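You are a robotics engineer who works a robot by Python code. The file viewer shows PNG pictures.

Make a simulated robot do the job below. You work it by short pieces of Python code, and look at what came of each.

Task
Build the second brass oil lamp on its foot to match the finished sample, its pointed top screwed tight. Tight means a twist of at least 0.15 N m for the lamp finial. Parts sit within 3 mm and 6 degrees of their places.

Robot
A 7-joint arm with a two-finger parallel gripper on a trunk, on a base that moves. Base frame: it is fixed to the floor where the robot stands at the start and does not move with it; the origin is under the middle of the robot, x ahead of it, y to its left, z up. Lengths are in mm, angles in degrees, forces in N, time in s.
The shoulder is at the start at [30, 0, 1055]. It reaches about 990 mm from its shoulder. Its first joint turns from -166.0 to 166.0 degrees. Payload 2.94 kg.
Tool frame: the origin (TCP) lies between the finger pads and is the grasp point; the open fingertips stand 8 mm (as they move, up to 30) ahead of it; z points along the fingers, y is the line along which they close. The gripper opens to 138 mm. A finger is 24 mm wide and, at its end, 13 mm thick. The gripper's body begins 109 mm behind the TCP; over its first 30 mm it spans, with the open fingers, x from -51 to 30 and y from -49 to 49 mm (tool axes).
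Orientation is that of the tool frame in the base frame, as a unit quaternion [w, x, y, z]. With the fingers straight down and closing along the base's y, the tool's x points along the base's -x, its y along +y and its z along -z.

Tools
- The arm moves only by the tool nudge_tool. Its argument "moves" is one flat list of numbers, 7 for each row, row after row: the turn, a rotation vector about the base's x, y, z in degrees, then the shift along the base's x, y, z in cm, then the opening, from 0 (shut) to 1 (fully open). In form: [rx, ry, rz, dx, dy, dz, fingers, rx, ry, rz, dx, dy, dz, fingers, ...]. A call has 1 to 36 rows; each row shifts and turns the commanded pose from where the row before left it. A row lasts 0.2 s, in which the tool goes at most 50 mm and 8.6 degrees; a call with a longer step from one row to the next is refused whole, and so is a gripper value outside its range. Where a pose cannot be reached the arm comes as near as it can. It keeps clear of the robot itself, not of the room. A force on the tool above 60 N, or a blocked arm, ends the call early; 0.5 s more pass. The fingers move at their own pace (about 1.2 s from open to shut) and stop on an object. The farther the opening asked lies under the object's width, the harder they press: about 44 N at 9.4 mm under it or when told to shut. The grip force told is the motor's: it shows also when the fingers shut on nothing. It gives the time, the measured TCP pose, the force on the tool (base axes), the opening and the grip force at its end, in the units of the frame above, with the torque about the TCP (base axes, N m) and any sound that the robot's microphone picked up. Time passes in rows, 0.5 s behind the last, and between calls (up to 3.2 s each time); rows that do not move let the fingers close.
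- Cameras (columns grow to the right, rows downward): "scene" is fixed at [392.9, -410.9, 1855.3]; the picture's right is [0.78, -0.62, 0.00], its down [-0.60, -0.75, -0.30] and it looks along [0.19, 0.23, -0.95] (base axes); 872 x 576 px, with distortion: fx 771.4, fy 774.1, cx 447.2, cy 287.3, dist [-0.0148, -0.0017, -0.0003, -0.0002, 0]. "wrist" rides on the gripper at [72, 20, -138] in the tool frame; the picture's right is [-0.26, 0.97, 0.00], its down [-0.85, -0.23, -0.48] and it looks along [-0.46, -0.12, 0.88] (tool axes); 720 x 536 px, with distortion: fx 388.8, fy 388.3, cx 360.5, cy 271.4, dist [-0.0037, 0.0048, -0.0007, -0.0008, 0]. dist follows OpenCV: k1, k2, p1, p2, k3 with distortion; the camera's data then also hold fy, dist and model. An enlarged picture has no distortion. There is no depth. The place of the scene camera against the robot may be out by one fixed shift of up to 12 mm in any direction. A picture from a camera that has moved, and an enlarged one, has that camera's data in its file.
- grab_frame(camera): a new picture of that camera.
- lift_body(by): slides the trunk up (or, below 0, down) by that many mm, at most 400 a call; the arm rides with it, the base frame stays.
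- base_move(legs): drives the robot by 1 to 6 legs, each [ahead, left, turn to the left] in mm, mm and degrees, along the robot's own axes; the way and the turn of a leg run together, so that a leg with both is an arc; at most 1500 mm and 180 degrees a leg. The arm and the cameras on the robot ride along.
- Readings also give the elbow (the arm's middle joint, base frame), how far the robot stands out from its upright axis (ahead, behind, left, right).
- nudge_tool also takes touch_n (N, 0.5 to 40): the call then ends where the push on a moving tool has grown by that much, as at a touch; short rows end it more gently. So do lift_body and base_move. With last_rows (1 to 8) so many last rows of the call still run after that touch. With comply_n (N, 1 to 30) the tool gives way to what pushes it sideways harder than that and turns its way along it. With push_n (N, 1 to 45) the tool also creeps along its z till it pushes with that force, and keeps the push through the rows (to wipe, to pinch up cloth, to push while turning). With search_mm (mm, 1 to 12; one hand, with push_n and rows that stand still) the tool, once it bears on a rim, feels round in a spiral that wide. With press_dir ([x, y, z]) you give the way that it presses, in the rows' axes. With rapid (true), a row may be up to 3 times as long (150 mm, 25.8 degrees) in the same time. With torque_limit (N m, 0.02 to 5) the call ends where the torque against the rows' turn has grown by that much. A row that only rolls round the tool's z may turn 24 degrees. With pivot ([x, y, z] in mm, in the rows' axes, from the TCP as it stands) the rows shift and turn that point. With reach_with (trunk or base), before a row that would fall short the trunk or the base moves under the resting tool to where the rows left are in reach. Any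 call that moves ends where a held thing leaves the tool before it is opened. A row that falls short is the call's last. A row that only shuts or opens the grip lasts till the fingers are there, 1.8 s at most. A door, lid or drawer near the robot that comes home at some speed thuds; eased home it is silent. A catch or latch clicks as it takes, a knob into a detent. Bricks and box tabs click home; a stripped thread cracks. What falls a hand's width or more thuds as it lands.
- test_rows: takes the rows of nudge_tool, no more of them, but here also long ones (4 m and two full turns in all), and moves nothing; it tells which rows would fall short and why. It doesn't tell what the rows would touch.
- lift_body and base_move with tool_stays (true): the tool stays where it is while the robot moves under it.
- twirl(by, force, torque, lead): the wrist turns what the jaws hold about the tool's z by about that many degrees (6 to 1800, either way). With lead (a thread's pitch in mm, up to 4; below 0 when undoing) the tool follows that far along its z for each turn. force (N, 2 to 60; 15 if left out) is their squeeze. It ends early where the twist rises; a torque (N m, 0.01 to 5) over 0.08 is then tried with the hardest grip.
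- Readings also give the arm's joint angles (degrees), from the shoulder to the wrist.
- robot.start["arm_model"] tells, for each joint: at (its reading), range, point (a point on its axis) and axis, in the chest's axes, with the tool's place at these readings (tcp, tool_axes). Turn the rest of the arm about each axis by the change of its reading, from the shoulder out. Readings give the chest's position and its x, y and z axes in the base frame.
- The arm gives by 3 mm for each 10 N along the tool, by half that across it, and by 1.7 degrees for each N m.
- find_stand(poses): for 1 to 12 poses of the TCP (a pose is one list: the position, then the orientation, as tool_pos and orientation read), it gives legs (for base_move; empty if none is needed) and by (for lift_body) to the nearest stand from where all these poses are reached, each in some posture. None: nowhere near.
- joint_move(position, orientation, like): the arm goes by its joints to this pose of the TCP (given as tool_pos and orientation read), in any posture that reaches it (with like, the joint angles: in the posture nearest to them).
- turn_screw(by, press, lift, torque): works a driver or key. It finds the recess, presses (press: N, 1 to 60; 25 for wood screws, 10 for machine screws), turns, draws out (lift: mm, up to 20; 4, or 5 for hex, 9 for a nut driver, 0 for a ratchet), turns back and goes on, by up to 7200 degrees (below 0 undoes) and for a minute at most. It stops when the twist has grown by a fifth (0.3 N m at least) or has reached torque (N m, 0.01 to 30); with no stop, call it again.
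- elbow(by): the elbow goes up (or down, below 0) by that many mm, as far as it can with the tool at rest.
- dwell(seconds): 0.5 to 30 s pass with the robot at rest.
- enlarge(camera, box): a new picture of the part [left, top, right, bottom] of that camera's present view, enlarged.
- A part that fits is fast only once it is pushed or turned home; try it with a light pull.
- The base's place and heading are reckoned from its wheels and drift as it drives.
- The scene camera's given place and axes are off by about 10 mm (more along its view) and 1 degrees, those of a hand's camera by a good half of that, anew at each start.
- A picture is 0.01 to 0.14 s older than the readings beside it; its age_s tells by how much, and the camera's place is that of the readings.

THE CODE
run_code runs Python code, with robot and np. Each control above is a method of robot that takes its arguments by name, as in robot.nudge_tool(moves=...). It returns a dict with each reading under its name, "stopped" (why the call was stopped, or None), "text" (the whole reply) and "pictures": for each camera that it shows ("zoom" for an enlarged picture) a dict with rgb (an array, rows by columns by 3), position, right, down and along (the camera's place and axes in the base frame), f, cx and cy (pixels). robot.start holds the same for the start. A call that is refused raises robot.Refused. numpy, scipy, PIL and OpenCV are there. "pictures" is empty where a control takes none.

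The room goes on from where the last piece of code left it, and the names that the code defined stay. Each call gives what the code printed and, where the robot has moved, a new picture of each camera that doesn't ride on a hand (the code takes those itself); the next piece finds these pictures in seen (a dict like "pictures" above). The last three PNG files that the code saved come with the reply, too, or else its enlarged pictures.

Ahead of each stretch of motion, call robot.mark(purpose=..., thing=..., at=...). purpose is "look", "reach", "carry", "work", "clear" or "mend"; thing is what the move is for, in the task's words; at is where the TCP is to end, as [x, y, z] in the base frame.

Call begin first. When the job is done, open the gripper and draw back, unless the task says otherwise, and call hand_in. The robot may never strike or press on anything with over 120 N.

Request:
begin()

```text
The code runs in /workdir/runs/start0.
clock: 0.0
tool_pos: [221.9, -276.5, 1098.4]
orientation: [-0.027, 0.002, 1.0, 0.004]
ft_force: [0.3, 0.1, -0.3]
torque: [0.01, -0.02, 0.01]
width: 138.3
finger_force: 0.0
joint angles: [-11.8, -11.3, -57.0, 108.7, -11.5, 80.3, -42.0]
elbow: [-15.4, -40.5, 1408.9]
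trunk travel left (down, up): [-275.0, 179.0]
robot x, y, heading: [-0.5, -3.1, -0.0]
stands out: [289.0, 283.0, 283.0, 371.0]
chest position: [-0.2, 0.3, 1054.4]
chest axes: [[1.0, 0.0, 0.0], [0.0, 1.0, 0.0], [0.0, 0.0, 1.0]]
at 0 s; pictures: scene
```

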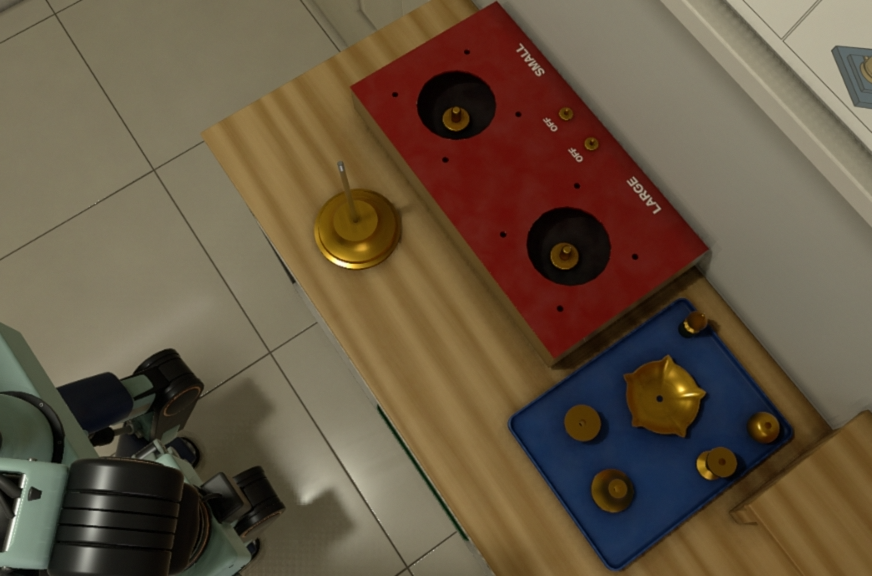

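```python
print(robot.start.keys())
for k,v in robot.start.items():
    if k!='pictures': print(k, v)
from PIL import Image
def save(p,name):
    Image.fromarray(np.asarray(p['rgb']).astype('uint8')).save(name)
def info(p):
    return {k:v for k,v in p.items() if k!='rgb'}
r=robot.grab_frame(camera='wrist'); print(r['text']); w0=r['pictures']['wrist']; save(w0,'w0.png'); print(info(w0))
r=robot.enlarge(camera='scene',box=[500,280,810,576]); z1=r['pictures']['zoom']; save(z1,'z1.png'); print(info(z1))
r=robot.enlarge(camera='scene',box=[280,140,440,290]); z2=r['pictures']['zoom']; save(z2,'z2.png'); print(info(z2))
print(info(robot.start['pictures']['scene']))
```

```text
dict_keys(['stopped', 'text', 'clock', 'tool_pos', 'orientation', 'ft_force', 'torque', 'width', 'finger_force', 'joint angles', 'elbow', 'trunk travel left (down, up)', 'robot x, y, heading', 'stands out', 'chest position', 'chest axes', 'pictures', 'arm_model'])
stopped None
text clock: 0.0
tool_pos: [221.9, -276.5, 1098.4]
orientation: [-0.027, 0.002, 1.0, 0.004]
ft_force: [0.3, 0.1, -0.3]
torque: [0.01, -0.02, 0.01]
width: 138.3
finger_force: 0.0
joint angles: [-11.8, -11.3, -57.0, 108.7, -11.5, 80.3, -42.0]
elbow: [-15.4, -40.5, 1408.9]
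trunk travel left (down, up): [-275.0, 179.0]
robot x, y, heading: [-0.5, -3.1, -0.0]
stands out: [289.0, 283.0, 283.0, 371.0]
chest position: [-0.2, 0.3, 1054.4]
chest axes: [[1.0, 0.0, 0.0], [0.0, 1.0, 0.0], [0.0, 0.0, 1.0]]
clock 0.0
tool_pos [221.9, -276.5, 1098.4]
orientation [-0.027, 0.002, 1.0, 0.004]
ft_force [0.3, 0.1, -0.3]
torque [0.01, -0.02, 0.01]
width 138.3
finger_force 0.0
joint angles [-11.8, -11.3, -57.0, 108.7, -11.5, 80.3, -42.0]
elbow [-15.4, -40.5, 1408.9]
trunk travel left (down, up) [-275.0, 179.0]
robot x, y, heading [-0.5, -3.1, -0.0]
stands out [289.0, 283.0, 283.0, 371.0]
chest position [-0.2, 0.3, 1054.4]
chest axes [[1.0, 0.0, 0.0], [0.0, 1.0, 0.0], [0.0, 0.0, 1.0]]
arm_model {'at': [-11.79, -11.32, -56.96, 108.68, -11.48, 80.32, -42.04], 'range': [[-164.0, 164.0], [-84.0, 118.0], [-147.0, 147.0], [2.0, 147.0], [-164.0, 164.0], [-115.0, 115.0], [-172.0, 172.0]], 'point': [[30.0, 0.0, -140.0], [30.0, 0.0, 0.0], [9.3, -4.3, 105.9], [-15.4, -38.8, 356.7], [66.6, -121.9, 365.8], [237.8, -279.2, 315.2], [234.1, -278.7, 245.3]], 'axis': [[0.0, 0.0, -1.0], [-0.2044, 0.9789, 0.0], [-0.1921, -0.0401, 0.9806], [0.6932, 0.7017, 0.1645], [0.7196, -0.6611, -0.2126], [0.6713, 0.7406, -0.0305], [-0.0541, 0.0079, -0.9985]], 'slides': [False, False, False, False, False, False, False], 'tcp': [223.1, -277.1, 43.6], 'tool_axes': [[-0.9985, 0.0031, 0.0541], [0.0035, 1.0, 0.0077], [-0.0541, 0.0079, -0.9985]]}
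taken
{'position': array([ 156.8, -257.6, 1241.6]), 'right': array([ 0.2642,  0.9644, -0.0074]), 'down': array([ 0.8728, -0.2357,  0.4274]), 'along': array([ 0.4105, -0.1195, -0.904 ]), 'f': 388.8, 'cx': 360.5, 'cy': 271.4, 'fy': 388.3, 'dist': array([-0.0037,  0.0048, -0.0007, -0.0008,  0.    ]), 'model': 'radial', 'age_s': 0.027}
{'position': array([ 392.9, -410.9, 1855.3]), 'right': array([ 0.7817, -0.6237,  0.    ]), 'down': array([-0.5956, -0.7464, -0.2968]), 'along': array([ 0.1851,  0.232 , -0.9549]), 'f': 1500.0, 'cx': 29.7, 'cy': 14.0, 'age_s': 0.086}
{'position': array([ 392.9, -410.9, 1855.3]), 'right': array([ 0.7817, -0.6237,  0.    ]), 'down': array([-0.5956, -0.7464, -0.2968]), 'along': array([ 0.1851,  0.232 , -0.9549]), 'f': 2975.6, 'cx': 772.6, 'cy': 566.6, 'age_s': 0.086}
{'position': array([ 392.9, -410.9, 1855.3]), 'right': array([ 0.7817, -0.6237,  0.    ]), 'down': array([-0.5956, -0.7464, -0.2968]), 'along': array([ 0.1851,  0.232 , -0.9549]), 'f': 771.4, 'cx': 447.2, 'cy': 287.3, 'fy': 774.1, 'dist': array([-0.0148, -0.0017, -0.0003, -0.0002,  0.    ]), 'model': 'radial', 'age_s': 0.086}
at 0 s; pictures: w0.png, z1.png, z2.png
```

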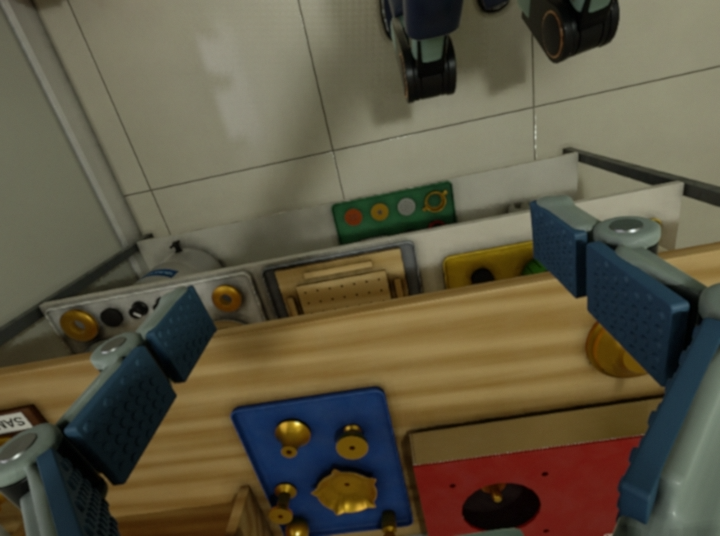

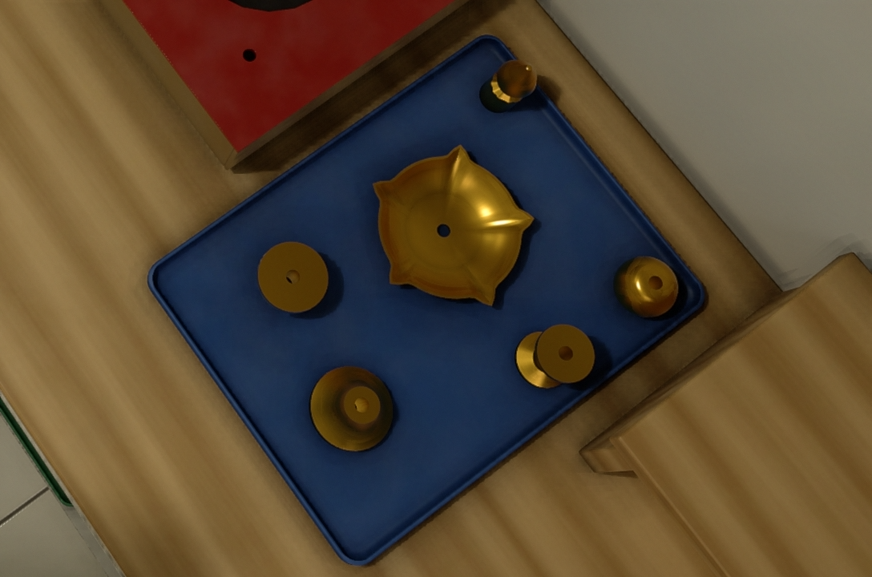

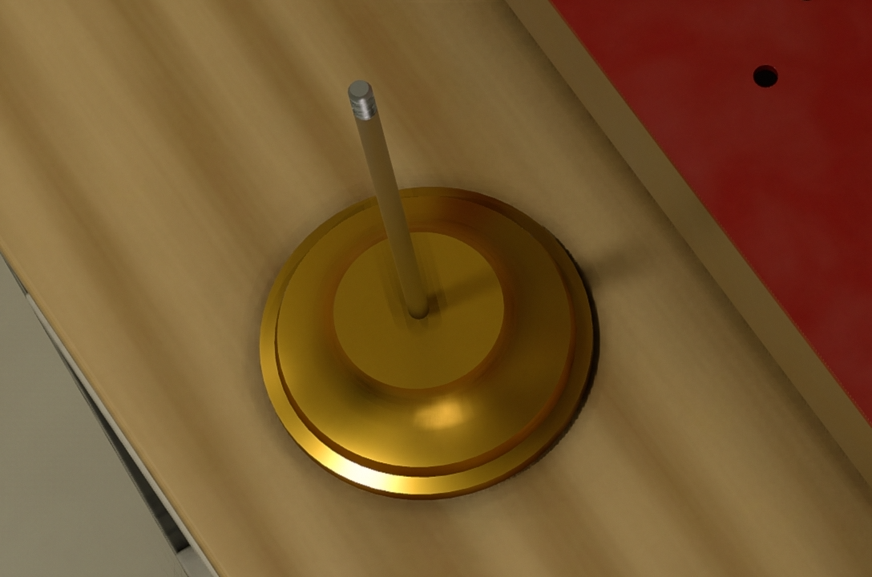

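```python
r=robot.enlarge(camera='wrist',box=[0,376,216,536]); save(r['pictures']['zoom'],'a.png')
r=robot.enlarge(camera='wrist',box=[220,376,436,536]); wz_tray=r['pictures']['zoom']; save(wz_tray,'b.png'); print(info(wz_tray))
r=robot.enlarge(camera='scene',box=[700,0,872,140]); save(r['pictures']['zoom'],'c.png')
```

```text
{'position': array([ 156.8, -257.6, 1241.6]), 'right': array([ 0.2642,  0.9644, -0.0074]), 'down': array([ 0.8728, -0.2357,  0.4274]), 'along': array([ 0.4105, -0.1195, -0.904 ]), 'f': 1294.2, 'cx': 467.4, 'cy': -346.4, 'age_s': 0.027}
at 0 s; pictures: a.png, b.png, c.png
```

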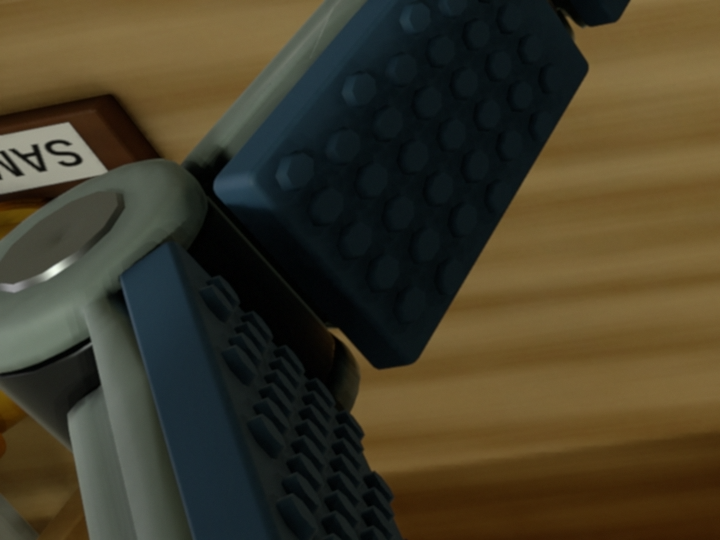

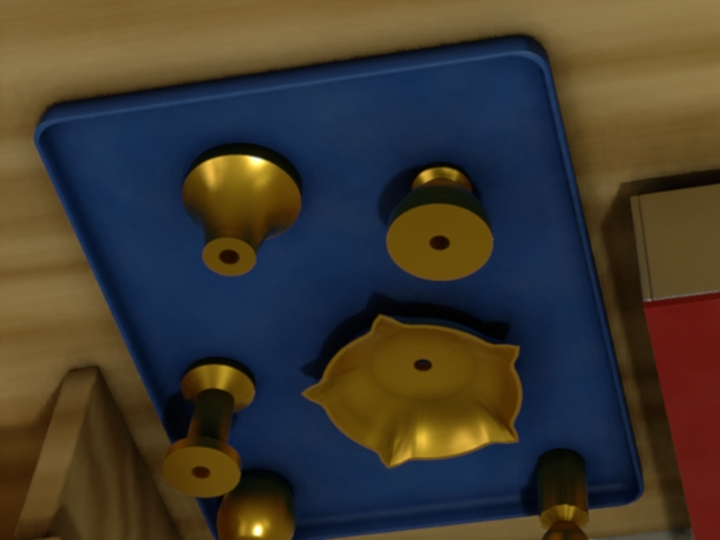

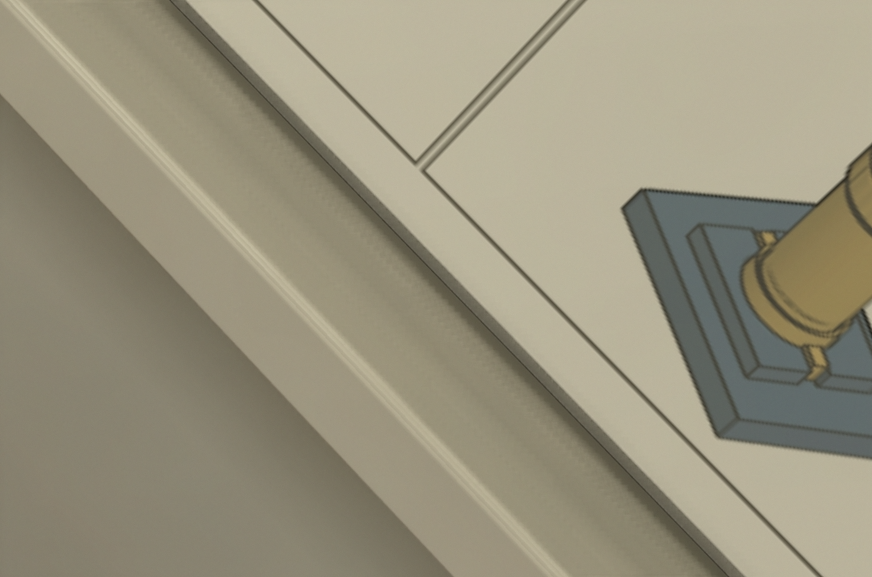

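```python
import cv2
from scipy.spatial.transform import Rotation as Rot
np.set_printoptions(precision=1,suppress=True,linewidth=160)
def ray(p,u,v):
    fx=p['f']; fy=p.get('fy',fx)
    if p.get('dist') is not None:
        K=np.array([[fx,0,p['cx']],[0,fy,p['cy']],[0,0,1.]])
        x,y=cv2.undistortPoints(np.array([[[u,v]]],float),K,np.array(p['dist'],float))[0,0]
    else:
        x=(u-p['cx'])/fx; y=(v-p['cy'])/fy
    d=np.array(p['along'])+x*np.array(p['right'])+y*np.array(p['down'])
    return np.array(p['position'],float), d/np.linalg.norm(d)
def proj(p,X):
    X=np.atleast_2d(X)-np.array(p['position'])
    c=np.stack([X@p['right'],X@p['down'],X@p['along']],1)
    fx=p['f']; fy=p.get('fy',fx)
    K=np.array([[fx,0,p['cx']],[0,fy,p['cy']],[0,0,1.]])
    d=np.array(p['dist'],float) if p.get('dist') is not None else np.zeros(5)
    return cv2.projectPoints(c.astype(float),np.zeros(3),np.zeros(3),K,d)[0][:,0]
def onz(p,u,v,z):
    o,d=ray(p,u,v); return o+d*(z-o[2])/d[2]
def tri(*obs):
    A=np.zeros((3,3));b=np.zeros(3);rs=[]
    for p,u,v in obs:
        o,d=ray(p,u,v); M=np.eye(3)-np.outer(d,d); A+=M;b+=M@o; rs.append((o,M))
    X=np.linalg.solve(A,b)
    return X,[round(float(np.linalg.norm(M@(X-o))),1) for o,M in rs]
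s0=robot.start['pictures']['scene']
for n,a,b in [('cone wide-up',(293,276),(439,242)),('cone narrow-up',(361,405),(229,257)),('dish',(443.5,230),(423,365)),('spool',(566,353),(201,472)),('spoutA',(460,146),(518,441)),('spoutB',(535,220),(390,467)),('spoutC',(492,305),(303,394)),('spoutD',(390,283),(381,315)),('spoutE',(373,185),(519,346)),('trayc',(150,277),(543,50)),('trayc2',(358,565),(37,131))]:
    print(n,*tri((z1,*a),(wz_tray,*b)))
print('stove corner',*tri((s0,553,359),(w0,414,465)))
for z in (780,800,820):
    print(z,'foot',onz(z2,418,312,z+30),onz(z2,430,345,z), 'sample label',onz(w0,10,421,z), 'counter corner',onz(s0,203,133,z))
```

```text
cone wide-up [ 618.8 -410.2  829.1] [9.3, 9.3]
cone narrow-up [ 597.7 -501.8  834. ] [9.5, 9.5]
dish [ 728.5 -451.4  804.3] [10.3, 10.3]
spool [ 724.2 -560.4  843.3] [9.7, 9.7]
spoutA [ 772.3 -414.1  822. ] [10.6, 10.6]
spoutB [ 778.6 -484.1  819.6] [11.4, 11.4]
spoutC [ 715.3 -509.1  818.3] [10.4, 10.4]
spoutD [ 670.5 -454.7  818.4] [10.1, 10.1]
spoutE [ 706.2 -396.5  820.3] [10.5, 10.5]
trayc [ 546.5 -345.9  801.9] [12.1, 12.1]
trayc2 [ 535.3 -580.1  798.5] [10.1, 10.1]
stove corner [ 634.4 -323.5  864.7] [9.7, 9.7]
780 foot [553.6   5.4 810. ] [553.7   3.4 780. ] sample label [ 477.6 -936.4  780. ] counter corner [460.3 284.  780. ]
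800 foot [550.5  -2.6 830. ] [550.7  -4.3 800. ] sample label [ 463.7 -907.   800. ] counter corner [459.  271.1 800. ]
820 foot [547.5 -10.5 850. ] [547.7 -12.  820. ] sample label [ 449.8 -877.6  820. ] counter corner [457.8 258.2 820. ]
at 0 s; pictures: none, as the robot has not moved
```

```python
from scipy.spatial.transform import Slerp
from scipy.interpolate import PchipInterpolator, CubicSpline
S={'r':robot.start}
def q2R(q): return Rot.from_quat([q[1],q[2],q[3],q[0]])
def R2q(R): x,y,z,w=R.as_quat(); return [float(w),float(x),float(y),float(z)]
def cur(): return np.array(S['r']['tool_pos'],float), q2R(S['r']['orientation'])
Rdown=Rot.from_matrix(np.diag([-1.,1,-1]))
def ori(az,tilt,roll=0):
    # fingers lean by tilt from straight down, toward azimuth az; roll about tool z
    return Rot.from_euler('z',az,degrees=True)*Rot.from_euler('y',-tilt,degrees=True)*Rdown*Rot.from_euler('z',roll,degrees=True)
def plan(wps,g0,vmax=40.,wmax=7.,blend=25.,start=None,minrows=2):
    # wps: list of (pos,Rot,grip). polyline with rounded corners, eased start and end
    p0,R0=start if start is not None else cur()
    P=[p0]+[np.array(w[0],float) for w in wps]; Rs=[R0]+[w[1] for w in wps]; G=[g0]+[w[2] for w in wps]
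    L=[max(np.linalg.norm(P[i+1]-P[i])/vmax,np.degrees((Rs[i+1]*Rs[i].inv()).magnitude())/wmax,1e-3) for i in range(len(wps))]
    T=np.r_[0,np.cumsum(L)]; P=np.array(P); sl=Slerp(T,Rot.concatenate(Rs))
    lin=lambda t: np.stack([np.interp(t,T,P[:,k]) for k in range(3)],-1)
    def pos(t):
        h=min(blend/vmax,t,T[-1]-t)
        return lin(np.linspace(t-h,t+h,21)).mean(0)
    n=max(minrows,int(np.ceil(T[-1]))+2)
    w=np.minimum(1,np.minimum((np.arange(n)+.7)/2,(n-np.arange(n)-.3)/2)); ts=np.r_[0,np.cumsum(w)]/w.sum()*T[-1]; ts[-1]=T[-1]
    rows=[];pp,Rp=P[0],R0
    for t in ts[1:]:
        t=min(t,T[-1]); p=pos(t);R=sl(t)
        rows.append(list(np.degrees((R*Rp.inv()).as_rotvec()))+list((p-pp)/10)+[float(np.clip(np.interp(t,T,G),0,1))]); pp,Rp=p,R
    return np.array(rows)
def flat(rows): return [float(x) for x in np.array(rows).ravel()]
def show(r):
    S['r']=r
    print({k:r[k] for k in ('stopped','clock','tool_pos','orientation','ft_force','torque','width','finger_force','joint angles','trunk travel left (down, up)') if k in r})
    return r
def go(rows,**kw):
    r=robot.nudge_tool(moves=flat(rows),**kw); show(r); return r
def test(rows): print(len(rows),'rows:',robot.test_rows(moves=flat(rows))['text'])
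def wrist(name=None):
    p=robot.grab_frame(camera='wrist')['pictures']['wrist']
    if name: save(p,name)
    return p
def zoom(cam,box,name=None):
    p=robot.enlarge(camera=cam,box=[int(round(b)) for b in box])['pictures']['zoom']
    if name: save(p,name)
    return p
def camat(pos,R):
    M=R.as_matrix()
    return dict(position=np.array(pos)+M@[72,20,-138],right=M@[-.26,.97,0],down=M@[-.85,-.23,-.48],along=M@[-.46,-.12,.88],f=388.8,cx=360.5,cy=271.4)
b=onz(z2,418,312,825)
for z in range(950,1050,20): print(z,proj(z2,[b[0],b[1],z]))
pL=[370,-520,1020];RL=ori(-50,40)
c=camat(pL,RL); print(c['position'],proj(c,[[540,-950,800],[540,-950,1050],[700,-470,820],[600,-500,820]]))
rows=plan([(pL,RL,1)],1); test(rows)
```

```text
950 [[375.1 169.7]]
970 [[367.3 143.6]]
990 [[359.2 116.6]]
1010 [[350.7  88.4]]
1030 [[341.9  59. ]]
[ 292.8 -396.9 1079.4] [[306.4 261. ]
 [326.1 416.3]
 [661.2  65.9]
 [566.5  58.8]]
12 rows: every row is in reach
at 0 s; pictures: scene
```

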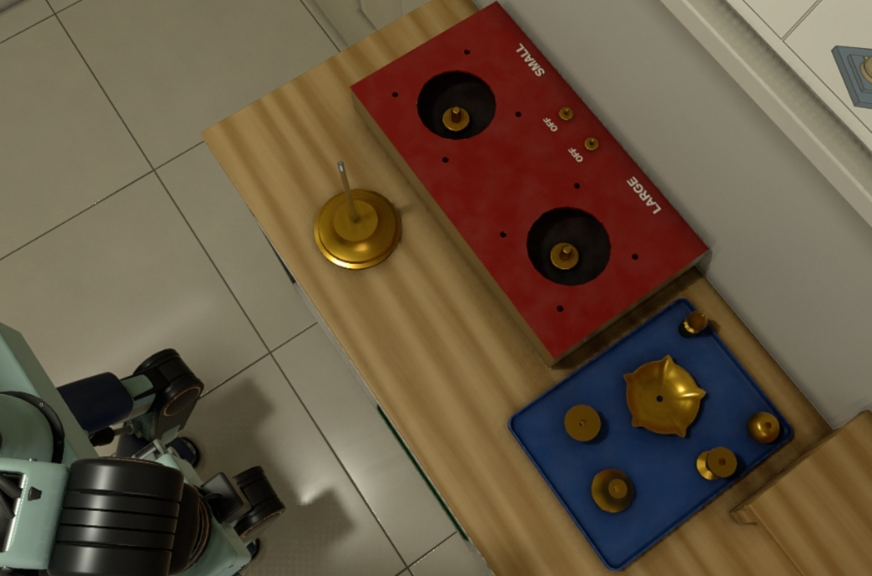

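```python
pL=[380,-530,990];RL=ori(-48,42)
c=camat(pL,RL); print(c['position'],proj(c,[[540,-950,800],[540,-950,1050],[700,-470,820],[600,-500,820],[780,-380,830]]))
robot.mark(purpose='look',thing='finished sample lamp',at=pL)
r=go(plan([(pL,RL,1)],1)); print(r['text'])
w1=wrist('w1.png'); print(info(w1))
```

```text
[ 297.3 -408.2 1044.4] [[292.9 266. ]
 [313.1 429.9]
 [671.5  78.2]
 [576.1  69.2]
 [846.3  31.2]]
{'stopped': None, 'clock': 2.9, 'tool_pos': [381.9, -531.0, 990.6], 'orientation': [0.326, 0.38, 0.853, -0.148], 'ft_force': [0.5, -0.5, 0.1], 'torque': [-0.03, 0.03, 0.0], 'width': 138.3, 'finger_force': 0.0, 'joint angles': [23.3, 27.3, -45.7, 106.8, 73.1, 26.8, -70.8], 'trunk travel left (down, up)': [-275.0, 179.0]}
clock: 2.9
tool_pos: [381.9, -531.0, 990.6]
orientation: [0.326, 0.38, 0.853, -0.148]
ft_force: [0.5, -0.5, 0.1]
torque: [-0.03, 0.03, 0.0]
width: 138.3
finger_force: 0.0
joint angles: [23.3, 27.3, -45.7, 106.8, 73.1, 26.8, -70.8]
elbow: [190.1, -92.2, 1365.3]
joints allow a turn about the tool's z of: [240.0, -220.0]
trunk travel left (down, up): [-275.0, 179.0]
robot x, y, heading: [-0.5, -3.1, -0.0]
stands out: [453.0, 283.0, 283.0, 596.0]
chest position: [-0.2, 0.4, 1054.9]
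chest axes: [[1.0, 0.0, 0.0], [0.0, 1.0, -0.0001], [0.0, 0.0001, 1.0]]
{'position': array([ 299.1, -409.6, 1045.3]), 'right': array([0.8, 0.5, 0.2]), 'down': array([ 0. , -0.4,  0.9]), 'along': array([ 0.5, -0.8, -0.3]), 'f': 388.8, 'cx': 360.5, 'cy': 271.4, 'fy': 388.3, 'dist': array([-0.,  0., -0., -0.,  0.]), 'model': 'radial', 'age_s': 0.015}
at 3 s; pictures: scene, w1.png
```

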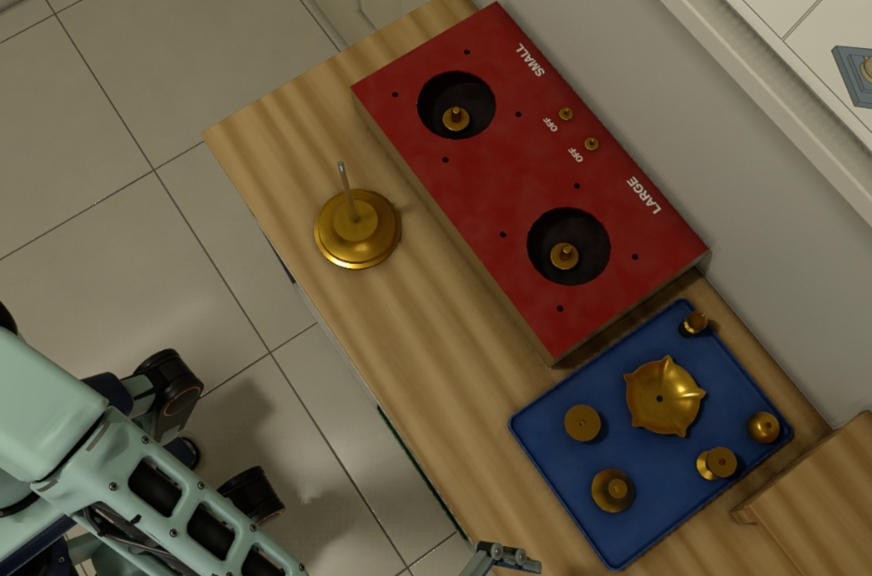

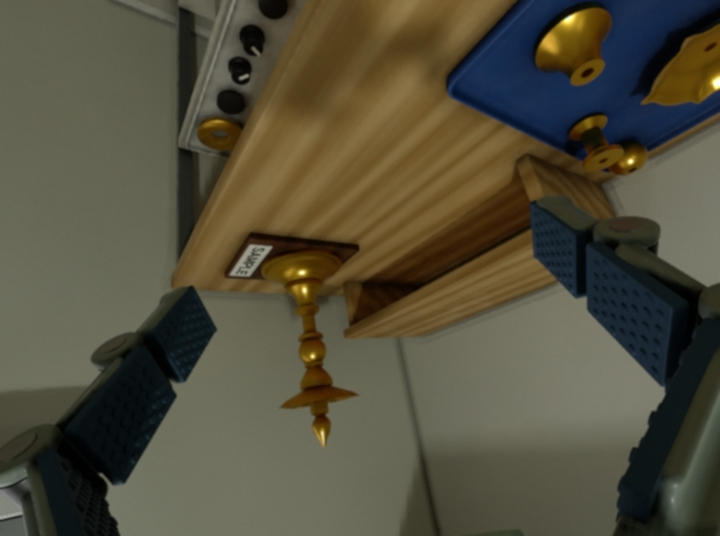

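```python
np.set_printoptions(precision=2,suppress=True,linewidth=160)
def rsave(p,name): Image.fromarray(np.asarray(p['rgb']).astype('uint8')[::-1,::-1]).save(name)
sa=zoom('wrist',[160,225,470,456]); rsave(sa,'a.png')
sb=zoom('wrist',[225,245,385,364]); rsave(sb,'b.png')
sc=zoom('wrist',[235,332,395,451]); rsave(sc,'c.png')
w1t=zoom('wrist',[480,0,720,180])
```

```text
at 3 s; pictures: a.png, b.png, c.png
```

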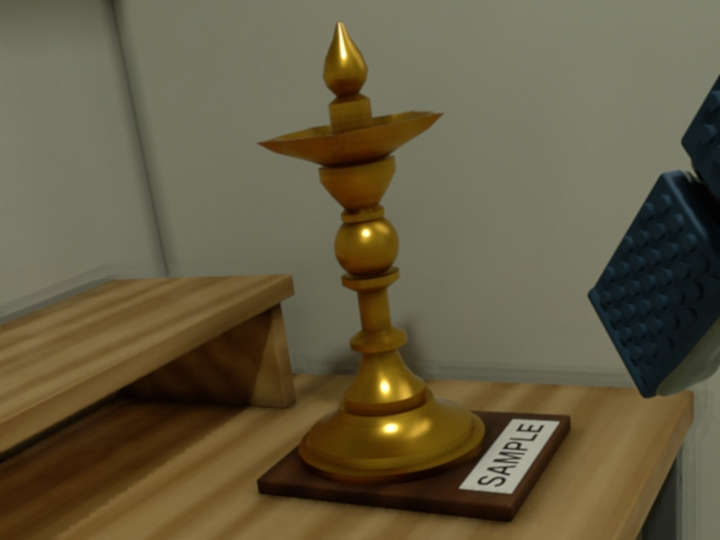

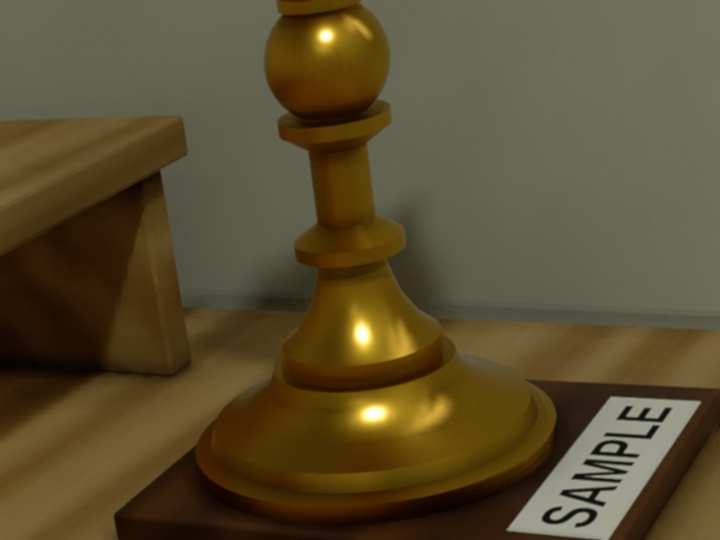

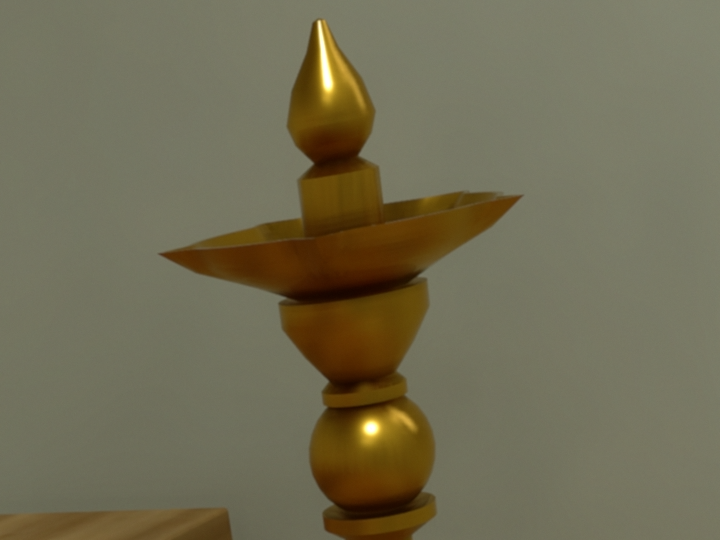

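```python
POSE={}
POSE['w0']=(np.array(robot.start['tool_pos']),q2R(robot.start['orientation']))
POSE['w1']=cur()
w1a=zoom('wrist',[515,0,635,90],'a.png')
w1b=zoom('wrist',[550,100,670,190],'b.png')
w1c=zoom('wrist',[600,20,720,110],'c.png')
```

```text
at 3 s; pictures: a.png, b.png, c.png
```

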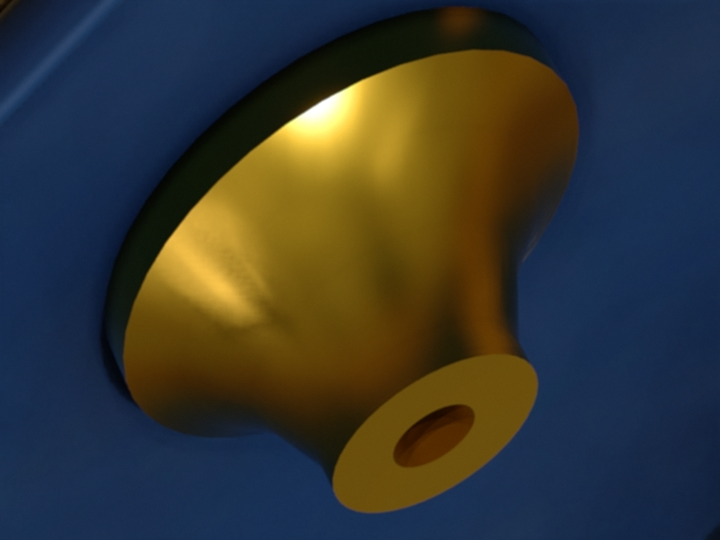

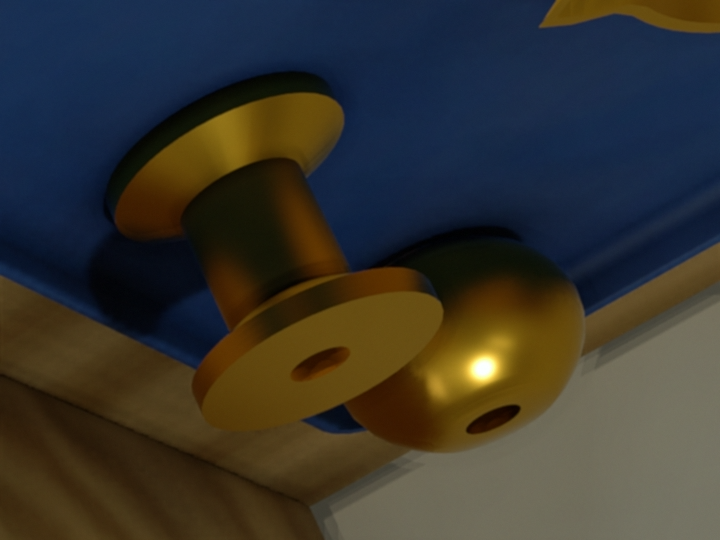

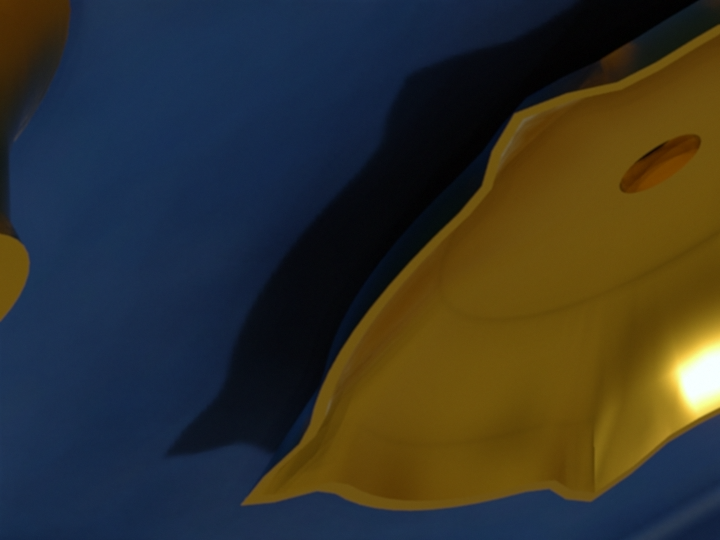

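```python
s_a=zoom('scene',[520,395,700,520],'a.png')
s_b=zoom('scene',[660,395,806,491],'b.png')
s_c=zoom('scene',[610,295,790,445],'c.png')
```

```text
at 3 s; pictures: a.png, b.png, c.png
```

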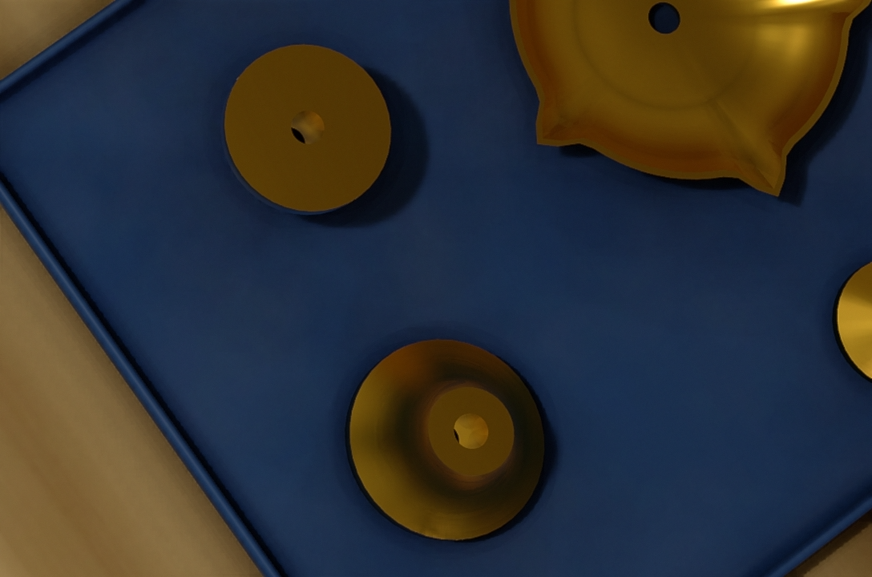

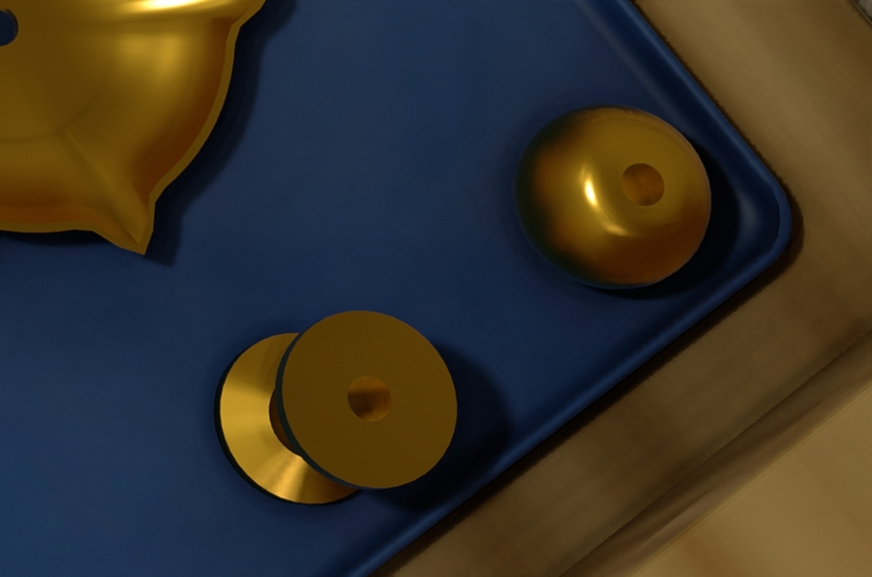

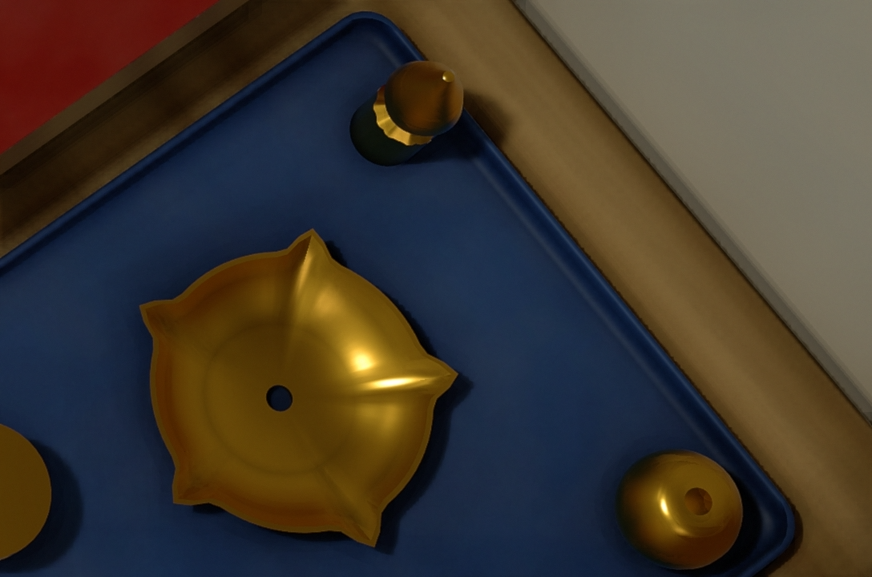

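```python
s_d=zoom('scene',[470,170,720,380],'a.png')
s_e=zoom('scene',[290,150,436,280],'b.png')
Image.fromarray(np.asarray(w0['rgb']).astype('uint8')[316:536,400:720]).resize((1280,880),Image.BICUBIC).save('c.png')
```

```text
at 3 s; pictures: a.png, b.png, c.png
```

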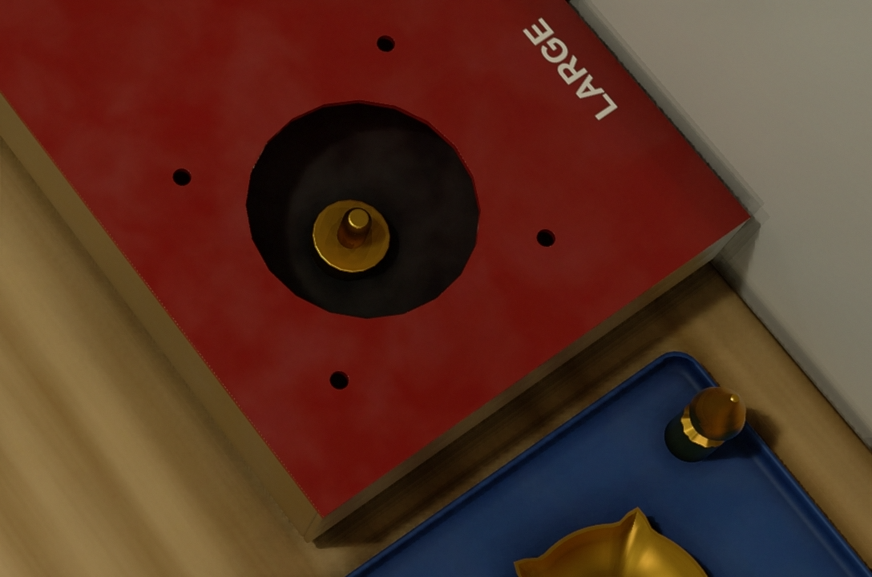

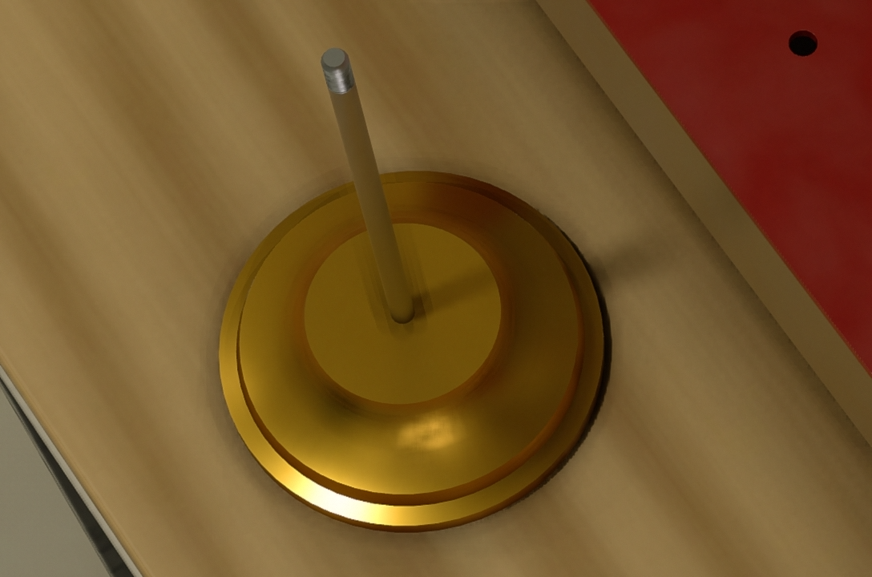

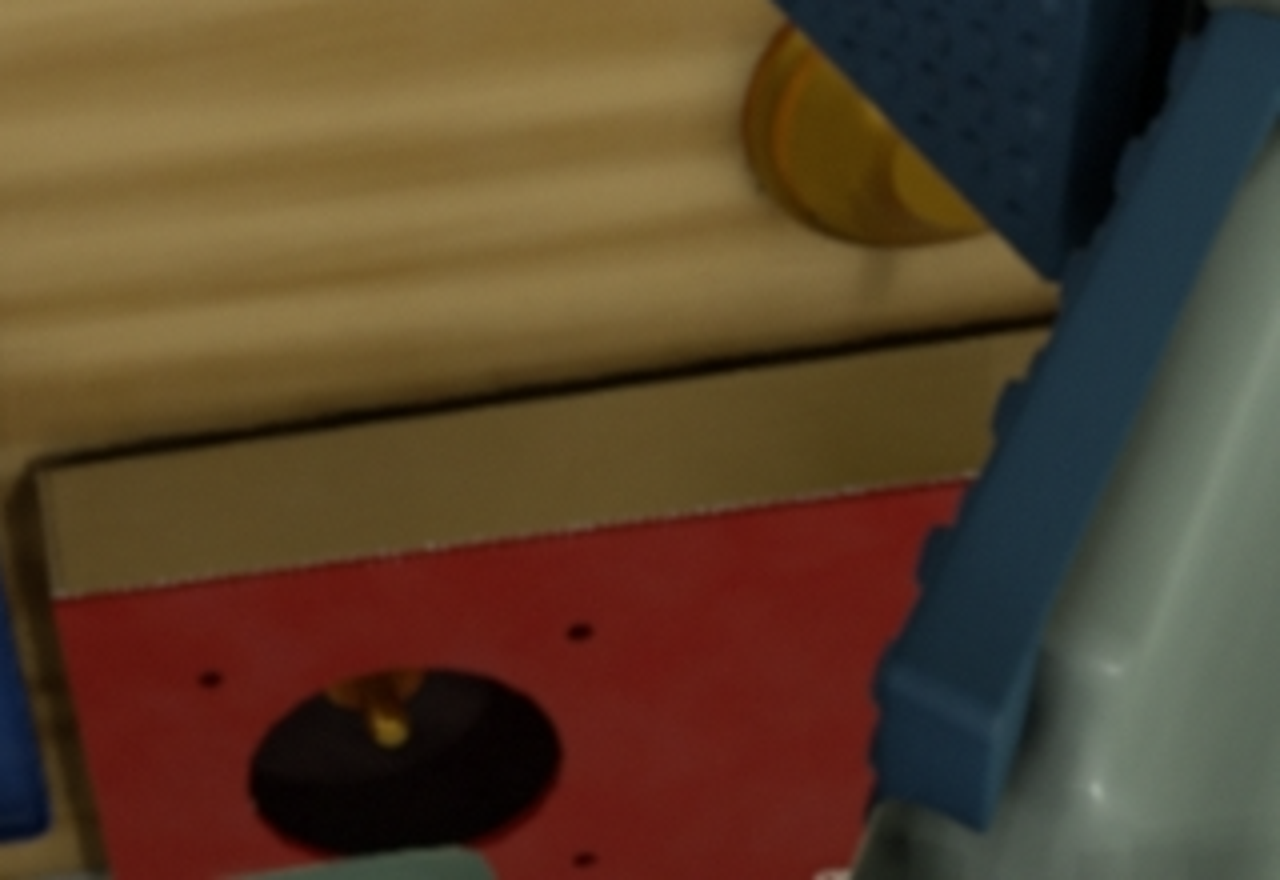

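```python
from scipy.optimize import least_squares
OBS=[]  # (name, pic, kind, u, v, sigma_px)
def add(n,p,u,v,s=None):
    kind='s' if abs(p['position'][2]-1855.3)<1 else 'w'
    if s is None: s=max(0.6,p['f']/(771 if kind=='s' else 389)*0.25)
    OBS.append((n,p,kind,u,v,s))
for n,l in dict(
 bell=[(wz_tray,229,257),(w1a,434,436),(s_a,471,431.5)],
 cup=[(wz_tray,439.5,242),(s_a,307.5,127.5)],
 spool=[(wz_tray,201.5,472),(w1b,321,364),(s_b,369.5,398.5)],
 ball=[(w1b,493,419),(s_b,643,184.5)],
 dish=[(wz_tray,423,365),(w1c,660,163.5),(s_c,280,398)],
 A=[(s_c,313.5,229),(wz_tray,518,441)],B=[(s_c,458,374),(wz_tray,390,467),(w1c,594,500)],
 C=[(s_c,374,546),(wz_tray,303,394),(w1c,242,505)],D=[(s_c,173,502),(wz_tray,381,315),(w1c,513,114)],E=[(s_c,139.5,306),(wz_tray,519,346)],
 h1=[(s_d,339.5,380.5),(w0,400+209.5/4-.4,316+679/4-.4)],h2=[(s_d,181.5,177),(w0,400+580/4-.4,316+632/4-.4)],h3=[(s_d,385.5,44),(w0,400+585/4-.4,316+860/4-.4)],
 jet=[(s_d,358.5,218),(w0,400+391/4-.4,316+735/4-.4)]).items():
    for o in l: add(n,*o)
def corr(p,x=None,kind=None):
    x=CAL if x is None else x
    if kind is None: kind='s' if abs(p['position'][2]-1855.3)<1 else 'w'
    d=x[:6] if kind=='s' else x[6:12]
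    M=np.stack([p['right'],p['down'],p['along']],1)
    U,_,Vt=np.linalg.svd(M); M=U@Vt
    M2=M@Rot.from_rotvec(np.radians(d[3:])).as_matrix()
    q=dict(p); q['position']=np.array(p['position'])+M@d[:3]; q['right'],q['down'],q['along']=M2.T
    return q
EXTRA=[]
def bundle(verbose=True):
    global CAL,PT
    names=sorted({o[0] for o in OBS})
    X0=np.array([tri(*[(o[1],o[3],o[4]) for o in OBS if o[0]==n])[0] for n in names])
    keys=sorted({tuple(o[1]['position']) for o in OBS if o[2]=='w'})
    def res(x):
        P=dict(zip(names,x[12:12+3*len(names)].reshape(-1,3))); J=dict(zip(keys,x[12+3*len(names):].reshape(-1,6))); out=[]
        for n,p,k,u,v,s in OBS:
            xx=x[:12].copy()
            if k=='w': xx[6:]+=J[tuple(p['position'])]
            out+=list((proj(corr(p,xx,k),P[n])[0]-[u,v])/s)
        out+=list(x[:12]/np.array([9,9,13,.7,.7,.7,3.5,3.5,5,.4,.4,.4]))
        for j in J.values(): out+=list(j/np.array([.3,.3,.3,.06,.06,.06]))
        sp=[P[k][2] for k in 'ABCDE']; out+=[(z-np.mean(sp))/.3 for z in sp]
        sp=[P[k][2] for k in ('h1','h2','h3')]; out+=[(z-np.mean(sp))/.3 for z in sp]
        for f in EXTRA: out+=list(f(x[:12],P))
        return np.array(out)
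    sol=least_squares(res,np.r_[np.zeros(12),X0.ravel(),np.zeros(6*len(keys))],loss='soft_l1',f_scale=2)
    CAL=sol.x[:12]; PT=dict(zip(names,sol.x[12:12+3*len(names)].reshape(-1,3)))
    sd=np.sqrt(np.diag(np.linalg.inv(sol.jac.T@sol.jac)))
    if verbose:
        print('cost',sol.cost,'cal',CAL,'\nsd',sd[:12])
        for i,n in enumerate(names): print(n,PT[n],sd[12+3*i:15+3*i],[np.round(sol.fun[2*j:2*j+2],1).tolist() for j,o in enumerate(OBS) if o[0]==n])
bundle()
```

```text
cost 9.042215292104107 cal [-4.04  0.74  2.65  0.77 -0.2  -0.19  1.36 -0.99  1.57  0.69 -0.37 -0.08] 
sd [7.1  6.92 5.81 0.4  0.43 0.25 2.82 2.59 2.72 0.22 0.2  0.22]
A [ 779.2  -407.49  806.65] [6.34 4.28 5.42] [[0.0, 0.1], [0.1, -0.0]]
B [ 783.2 -477.3  806.7] [6.44 4.27 5.43] [[-0.5, -1.1], [-0.7, 0.9], [-0.6, -0.5]]
C [ 717.77 -503.09  806.67] [5.76 4.09 5.38] [[0.4, 0.1], [-1.0, -0.2], [0.4, -0.3]]
D [ 673.12 -448.57  806.57] [5.22 3.9  5.39] [[0.6, 0.8], [-0.9, -0.6], [0.9, -0.0]]
E [ 711.   -389.39  806.64] [5.59 4.09 5.42] [[-0.0, 0.0], [0.0, 0.0]]
ball [ 811.65 -560.28  820.8 ] [6.63 4.47 5.29] [[0.3, -0.2], [0.2, 0.4]]
bell [ 599.17 -495.35  824.48] [4.51 3.73 5.07] [[1.1, -0.2], [-0.5, 0.6], [-0.4, -0.6]]
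cup [ 620.84 -403.49  818.2 ] [4.75 3.79 5.34] [[0.1, 0.0], [0.0, 0.1]]
dish [ 732.83 -445.13  790.69] [5.96 4.11 5.63] [[0.3, -0.2], [-0.2, 0.3], [-0.3, -0.4]]
h1 [ 690.07 -270.53  855.6 ] [5.41 4.27 5.38] [[0.0, 0.3], [0.6, 0.4]]
h2 [ 697.85 -139.92  855.62] [5.54 5.08 5.4 ] [[0.0, 0.1], [0.1, 0.1]]
h3 [ 827.41 -148.33  855.67] [6.94 5.47 5.39] [[-0.0, -0.2], [-0.5, -0.4]]
jet [ 758.73 -209.26  840.83] [6.18 4.87 5.58] [[0.1, 0.1], [0.4, -0.0]]
spool [ 726.32 -554.13  832.7 ] [5.69 4.18 5.04] [[0.5, 0.3], [-0.1, -0.1], [-0.0, 0.3]]
at 3 s; pictures: none, as the robot has not moved
```

```python
def circ(obs,xy=None,z0=800,r0=20,z=None):
    # obs: list of (pic,[(u,v)...]); fit level circle
    def un(x):
        c=xy if xy is not None else x[2:4]
        return c,x[0],(x[1] if z is None else z)
    def f(x):
        c,r,zz=un(x); o=[]
        for p,l in obs:
            q=corr(p)
            for u,v in l: o.append(np.linalg.norm(onz(q,u,v,zz)[:2]-c[:2])-r)
        return o+[1e-4*(x[1]-z0)]
    x0=[r0,z0]
    if xy is None: x0+=list(np.mean([onz(corr(obs[0][0]),u,v,z0)[:2] for u,v in obs[0][1]],0))
    s=least_squares(f,x0); c,r,zz=un(s.x)
    return np.round([c[0],c[1],zz,2*r,np.abs(s.fun).max()],2)
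B=PT['bell'][:2]
print('bell top',circ([(w1a,[(332,485),(538,385),(497,354),(370,513),(420,381),(450,493)])],B,824))
print('bell hole',circ([(w1a,[(393,455),(474,415),(458,404),(408,467)])],B,824,4))
print('bell skirt top',circ([(w1a,[(123,360),(578,130),(300,122),(485,49),(200,436),(190,207)])],B,792))
print('bell skirt bottom',circ([(w1a,[(107,320),(300,60),(450,8),(190,143)])],B,788))
Sp=PT['spool'][:2]
print('spool top',circ([(w1b,[(201,408),(442,310),(400,291),(240,430),(300,316)])],Sp,832))
print('spool top under',circ([(w1b,[(192,385),(390,267),(290,294)])],Sp,828))
print('spool low flange top',circ([(w1b,[(113,217),(343,115),(305,93),(140,239),(220,113)])],Sp,792))
print('spool low flange bot',circ([(w1b,[(106,195),(295,72),(210,95)])],Sp,788))
print('spool neck low',circ([(w1b,[(181,220),(275,158),(304,175),(230,172)])],Sp,796,10))
print('cup top',circ([(s_a,[(225,127),(391,130),(303,44),(312,211)])],PT['cup'][:2],z=PT['cup'][2]))
print('cup hole',circ([(s_a,[(290,127),(325,128),(307,110),(308,145)])],PT['cup'][:2],z=PT['cup'][2]))
print('ball',circ([(s_b,[(516,195),(711,198),(612,106),(615,288)])],None,z=804))
print('dish rim',circ([(s_c,[(150,385),(230,262),(385,291),(420,460),(300,532),(222,516)])],None,z=806.6), np.mean([PT[k] for k in 'ABCDE'],0), [np.degrees(np.arctan2(*(PT[k]-PT['dish'])[1::-1])).round(1) for k in 'ABCDE'],[np.linalg.norm((PT[k]-PT['dish'])[:2]).round(1) for k in 'ABCDE'])
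# sample
sa_c=corr(sa)
def unr(p,u,v): return (p,719-u,539-v)
for z in (790,795,800):
    print('sample foot',circ([(sa,[(719-u,539-v) for u,v in [(298,455),(486,432),(380,483),(440,472),(330,477)]])],None,z=z))
for z in (784,790):
    print('foot',circ([(s_e,[(219,360),(410,531),(604,340),(410,171),(280,485)])],None,z=z))
for z in (810,815,820):
    print('foot top',circ([(s_e,[(304,315),(501,312),(402,404),(405,223)])],None,z=z))
```

```text
bell top [ 599.17 -495.35  824.95   24.33    0.36]
bell hole [ 599.17 -495.35  824.55    9.55    0.08]
bell skirt top [ 599.17 -495.35  792.51   56.08    0.9 ]
bell skirt bottom [ 599.17 -495.35  784.2    55.53    0.41]
spool top [ 726.32 -554.13  832.43   38.29    0.76]
spool top under [ 726.32 -554.13  827.5    37.81    0.38]
spool low flange top [ 726.32 -554.13  789.38   37.91    0.59]
spool low flange bot [ 726.32 -554.13  785.4    38.78    0.14]
spool neck low [ 726.32 -554.13  795.99   20.39    0.21]
cup top [ 620.84 -403.49  818.2    48.06    0.24]
cup hole [ 620.84 -403.49  818.2    10.1     0.05]
ball [ 811.34 -560.37  804.     42.89    0.72]
dish rim [ 732.46 -445.31  806.6   100.84    1.68] [ 732.86 -445.17  806.65] [np.float64(39.1), np.float64(-32.6), np.float64(-104.6), np.float64(-176.7), np.float64(111.4)] [np.float64(59.7), np.float64(59.8), np.float64(59.9), np.float64(59.8), np.float64(59.9)]
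sample foot [ 551.36 -952.81  790.    132.46    1.44]
sample foot [ 546.43 -942.12  795.    129.85    1.41]
sample foot [ 541.51 -931.43  800.    127.24    1.39]
foot [556.04  21.76 784.   129.65   0.46]
foot [555.11  19.34 790.   128.92   0.46]
foot top [556.89  23.15 810.    64.55   0.09]
foot top [556.09  21.08 815.    64.24   0.09]
foot top [555.29  19.01 820.    63.93   0.09]
at 3 s; pictures: none, as the robot has not moved
```

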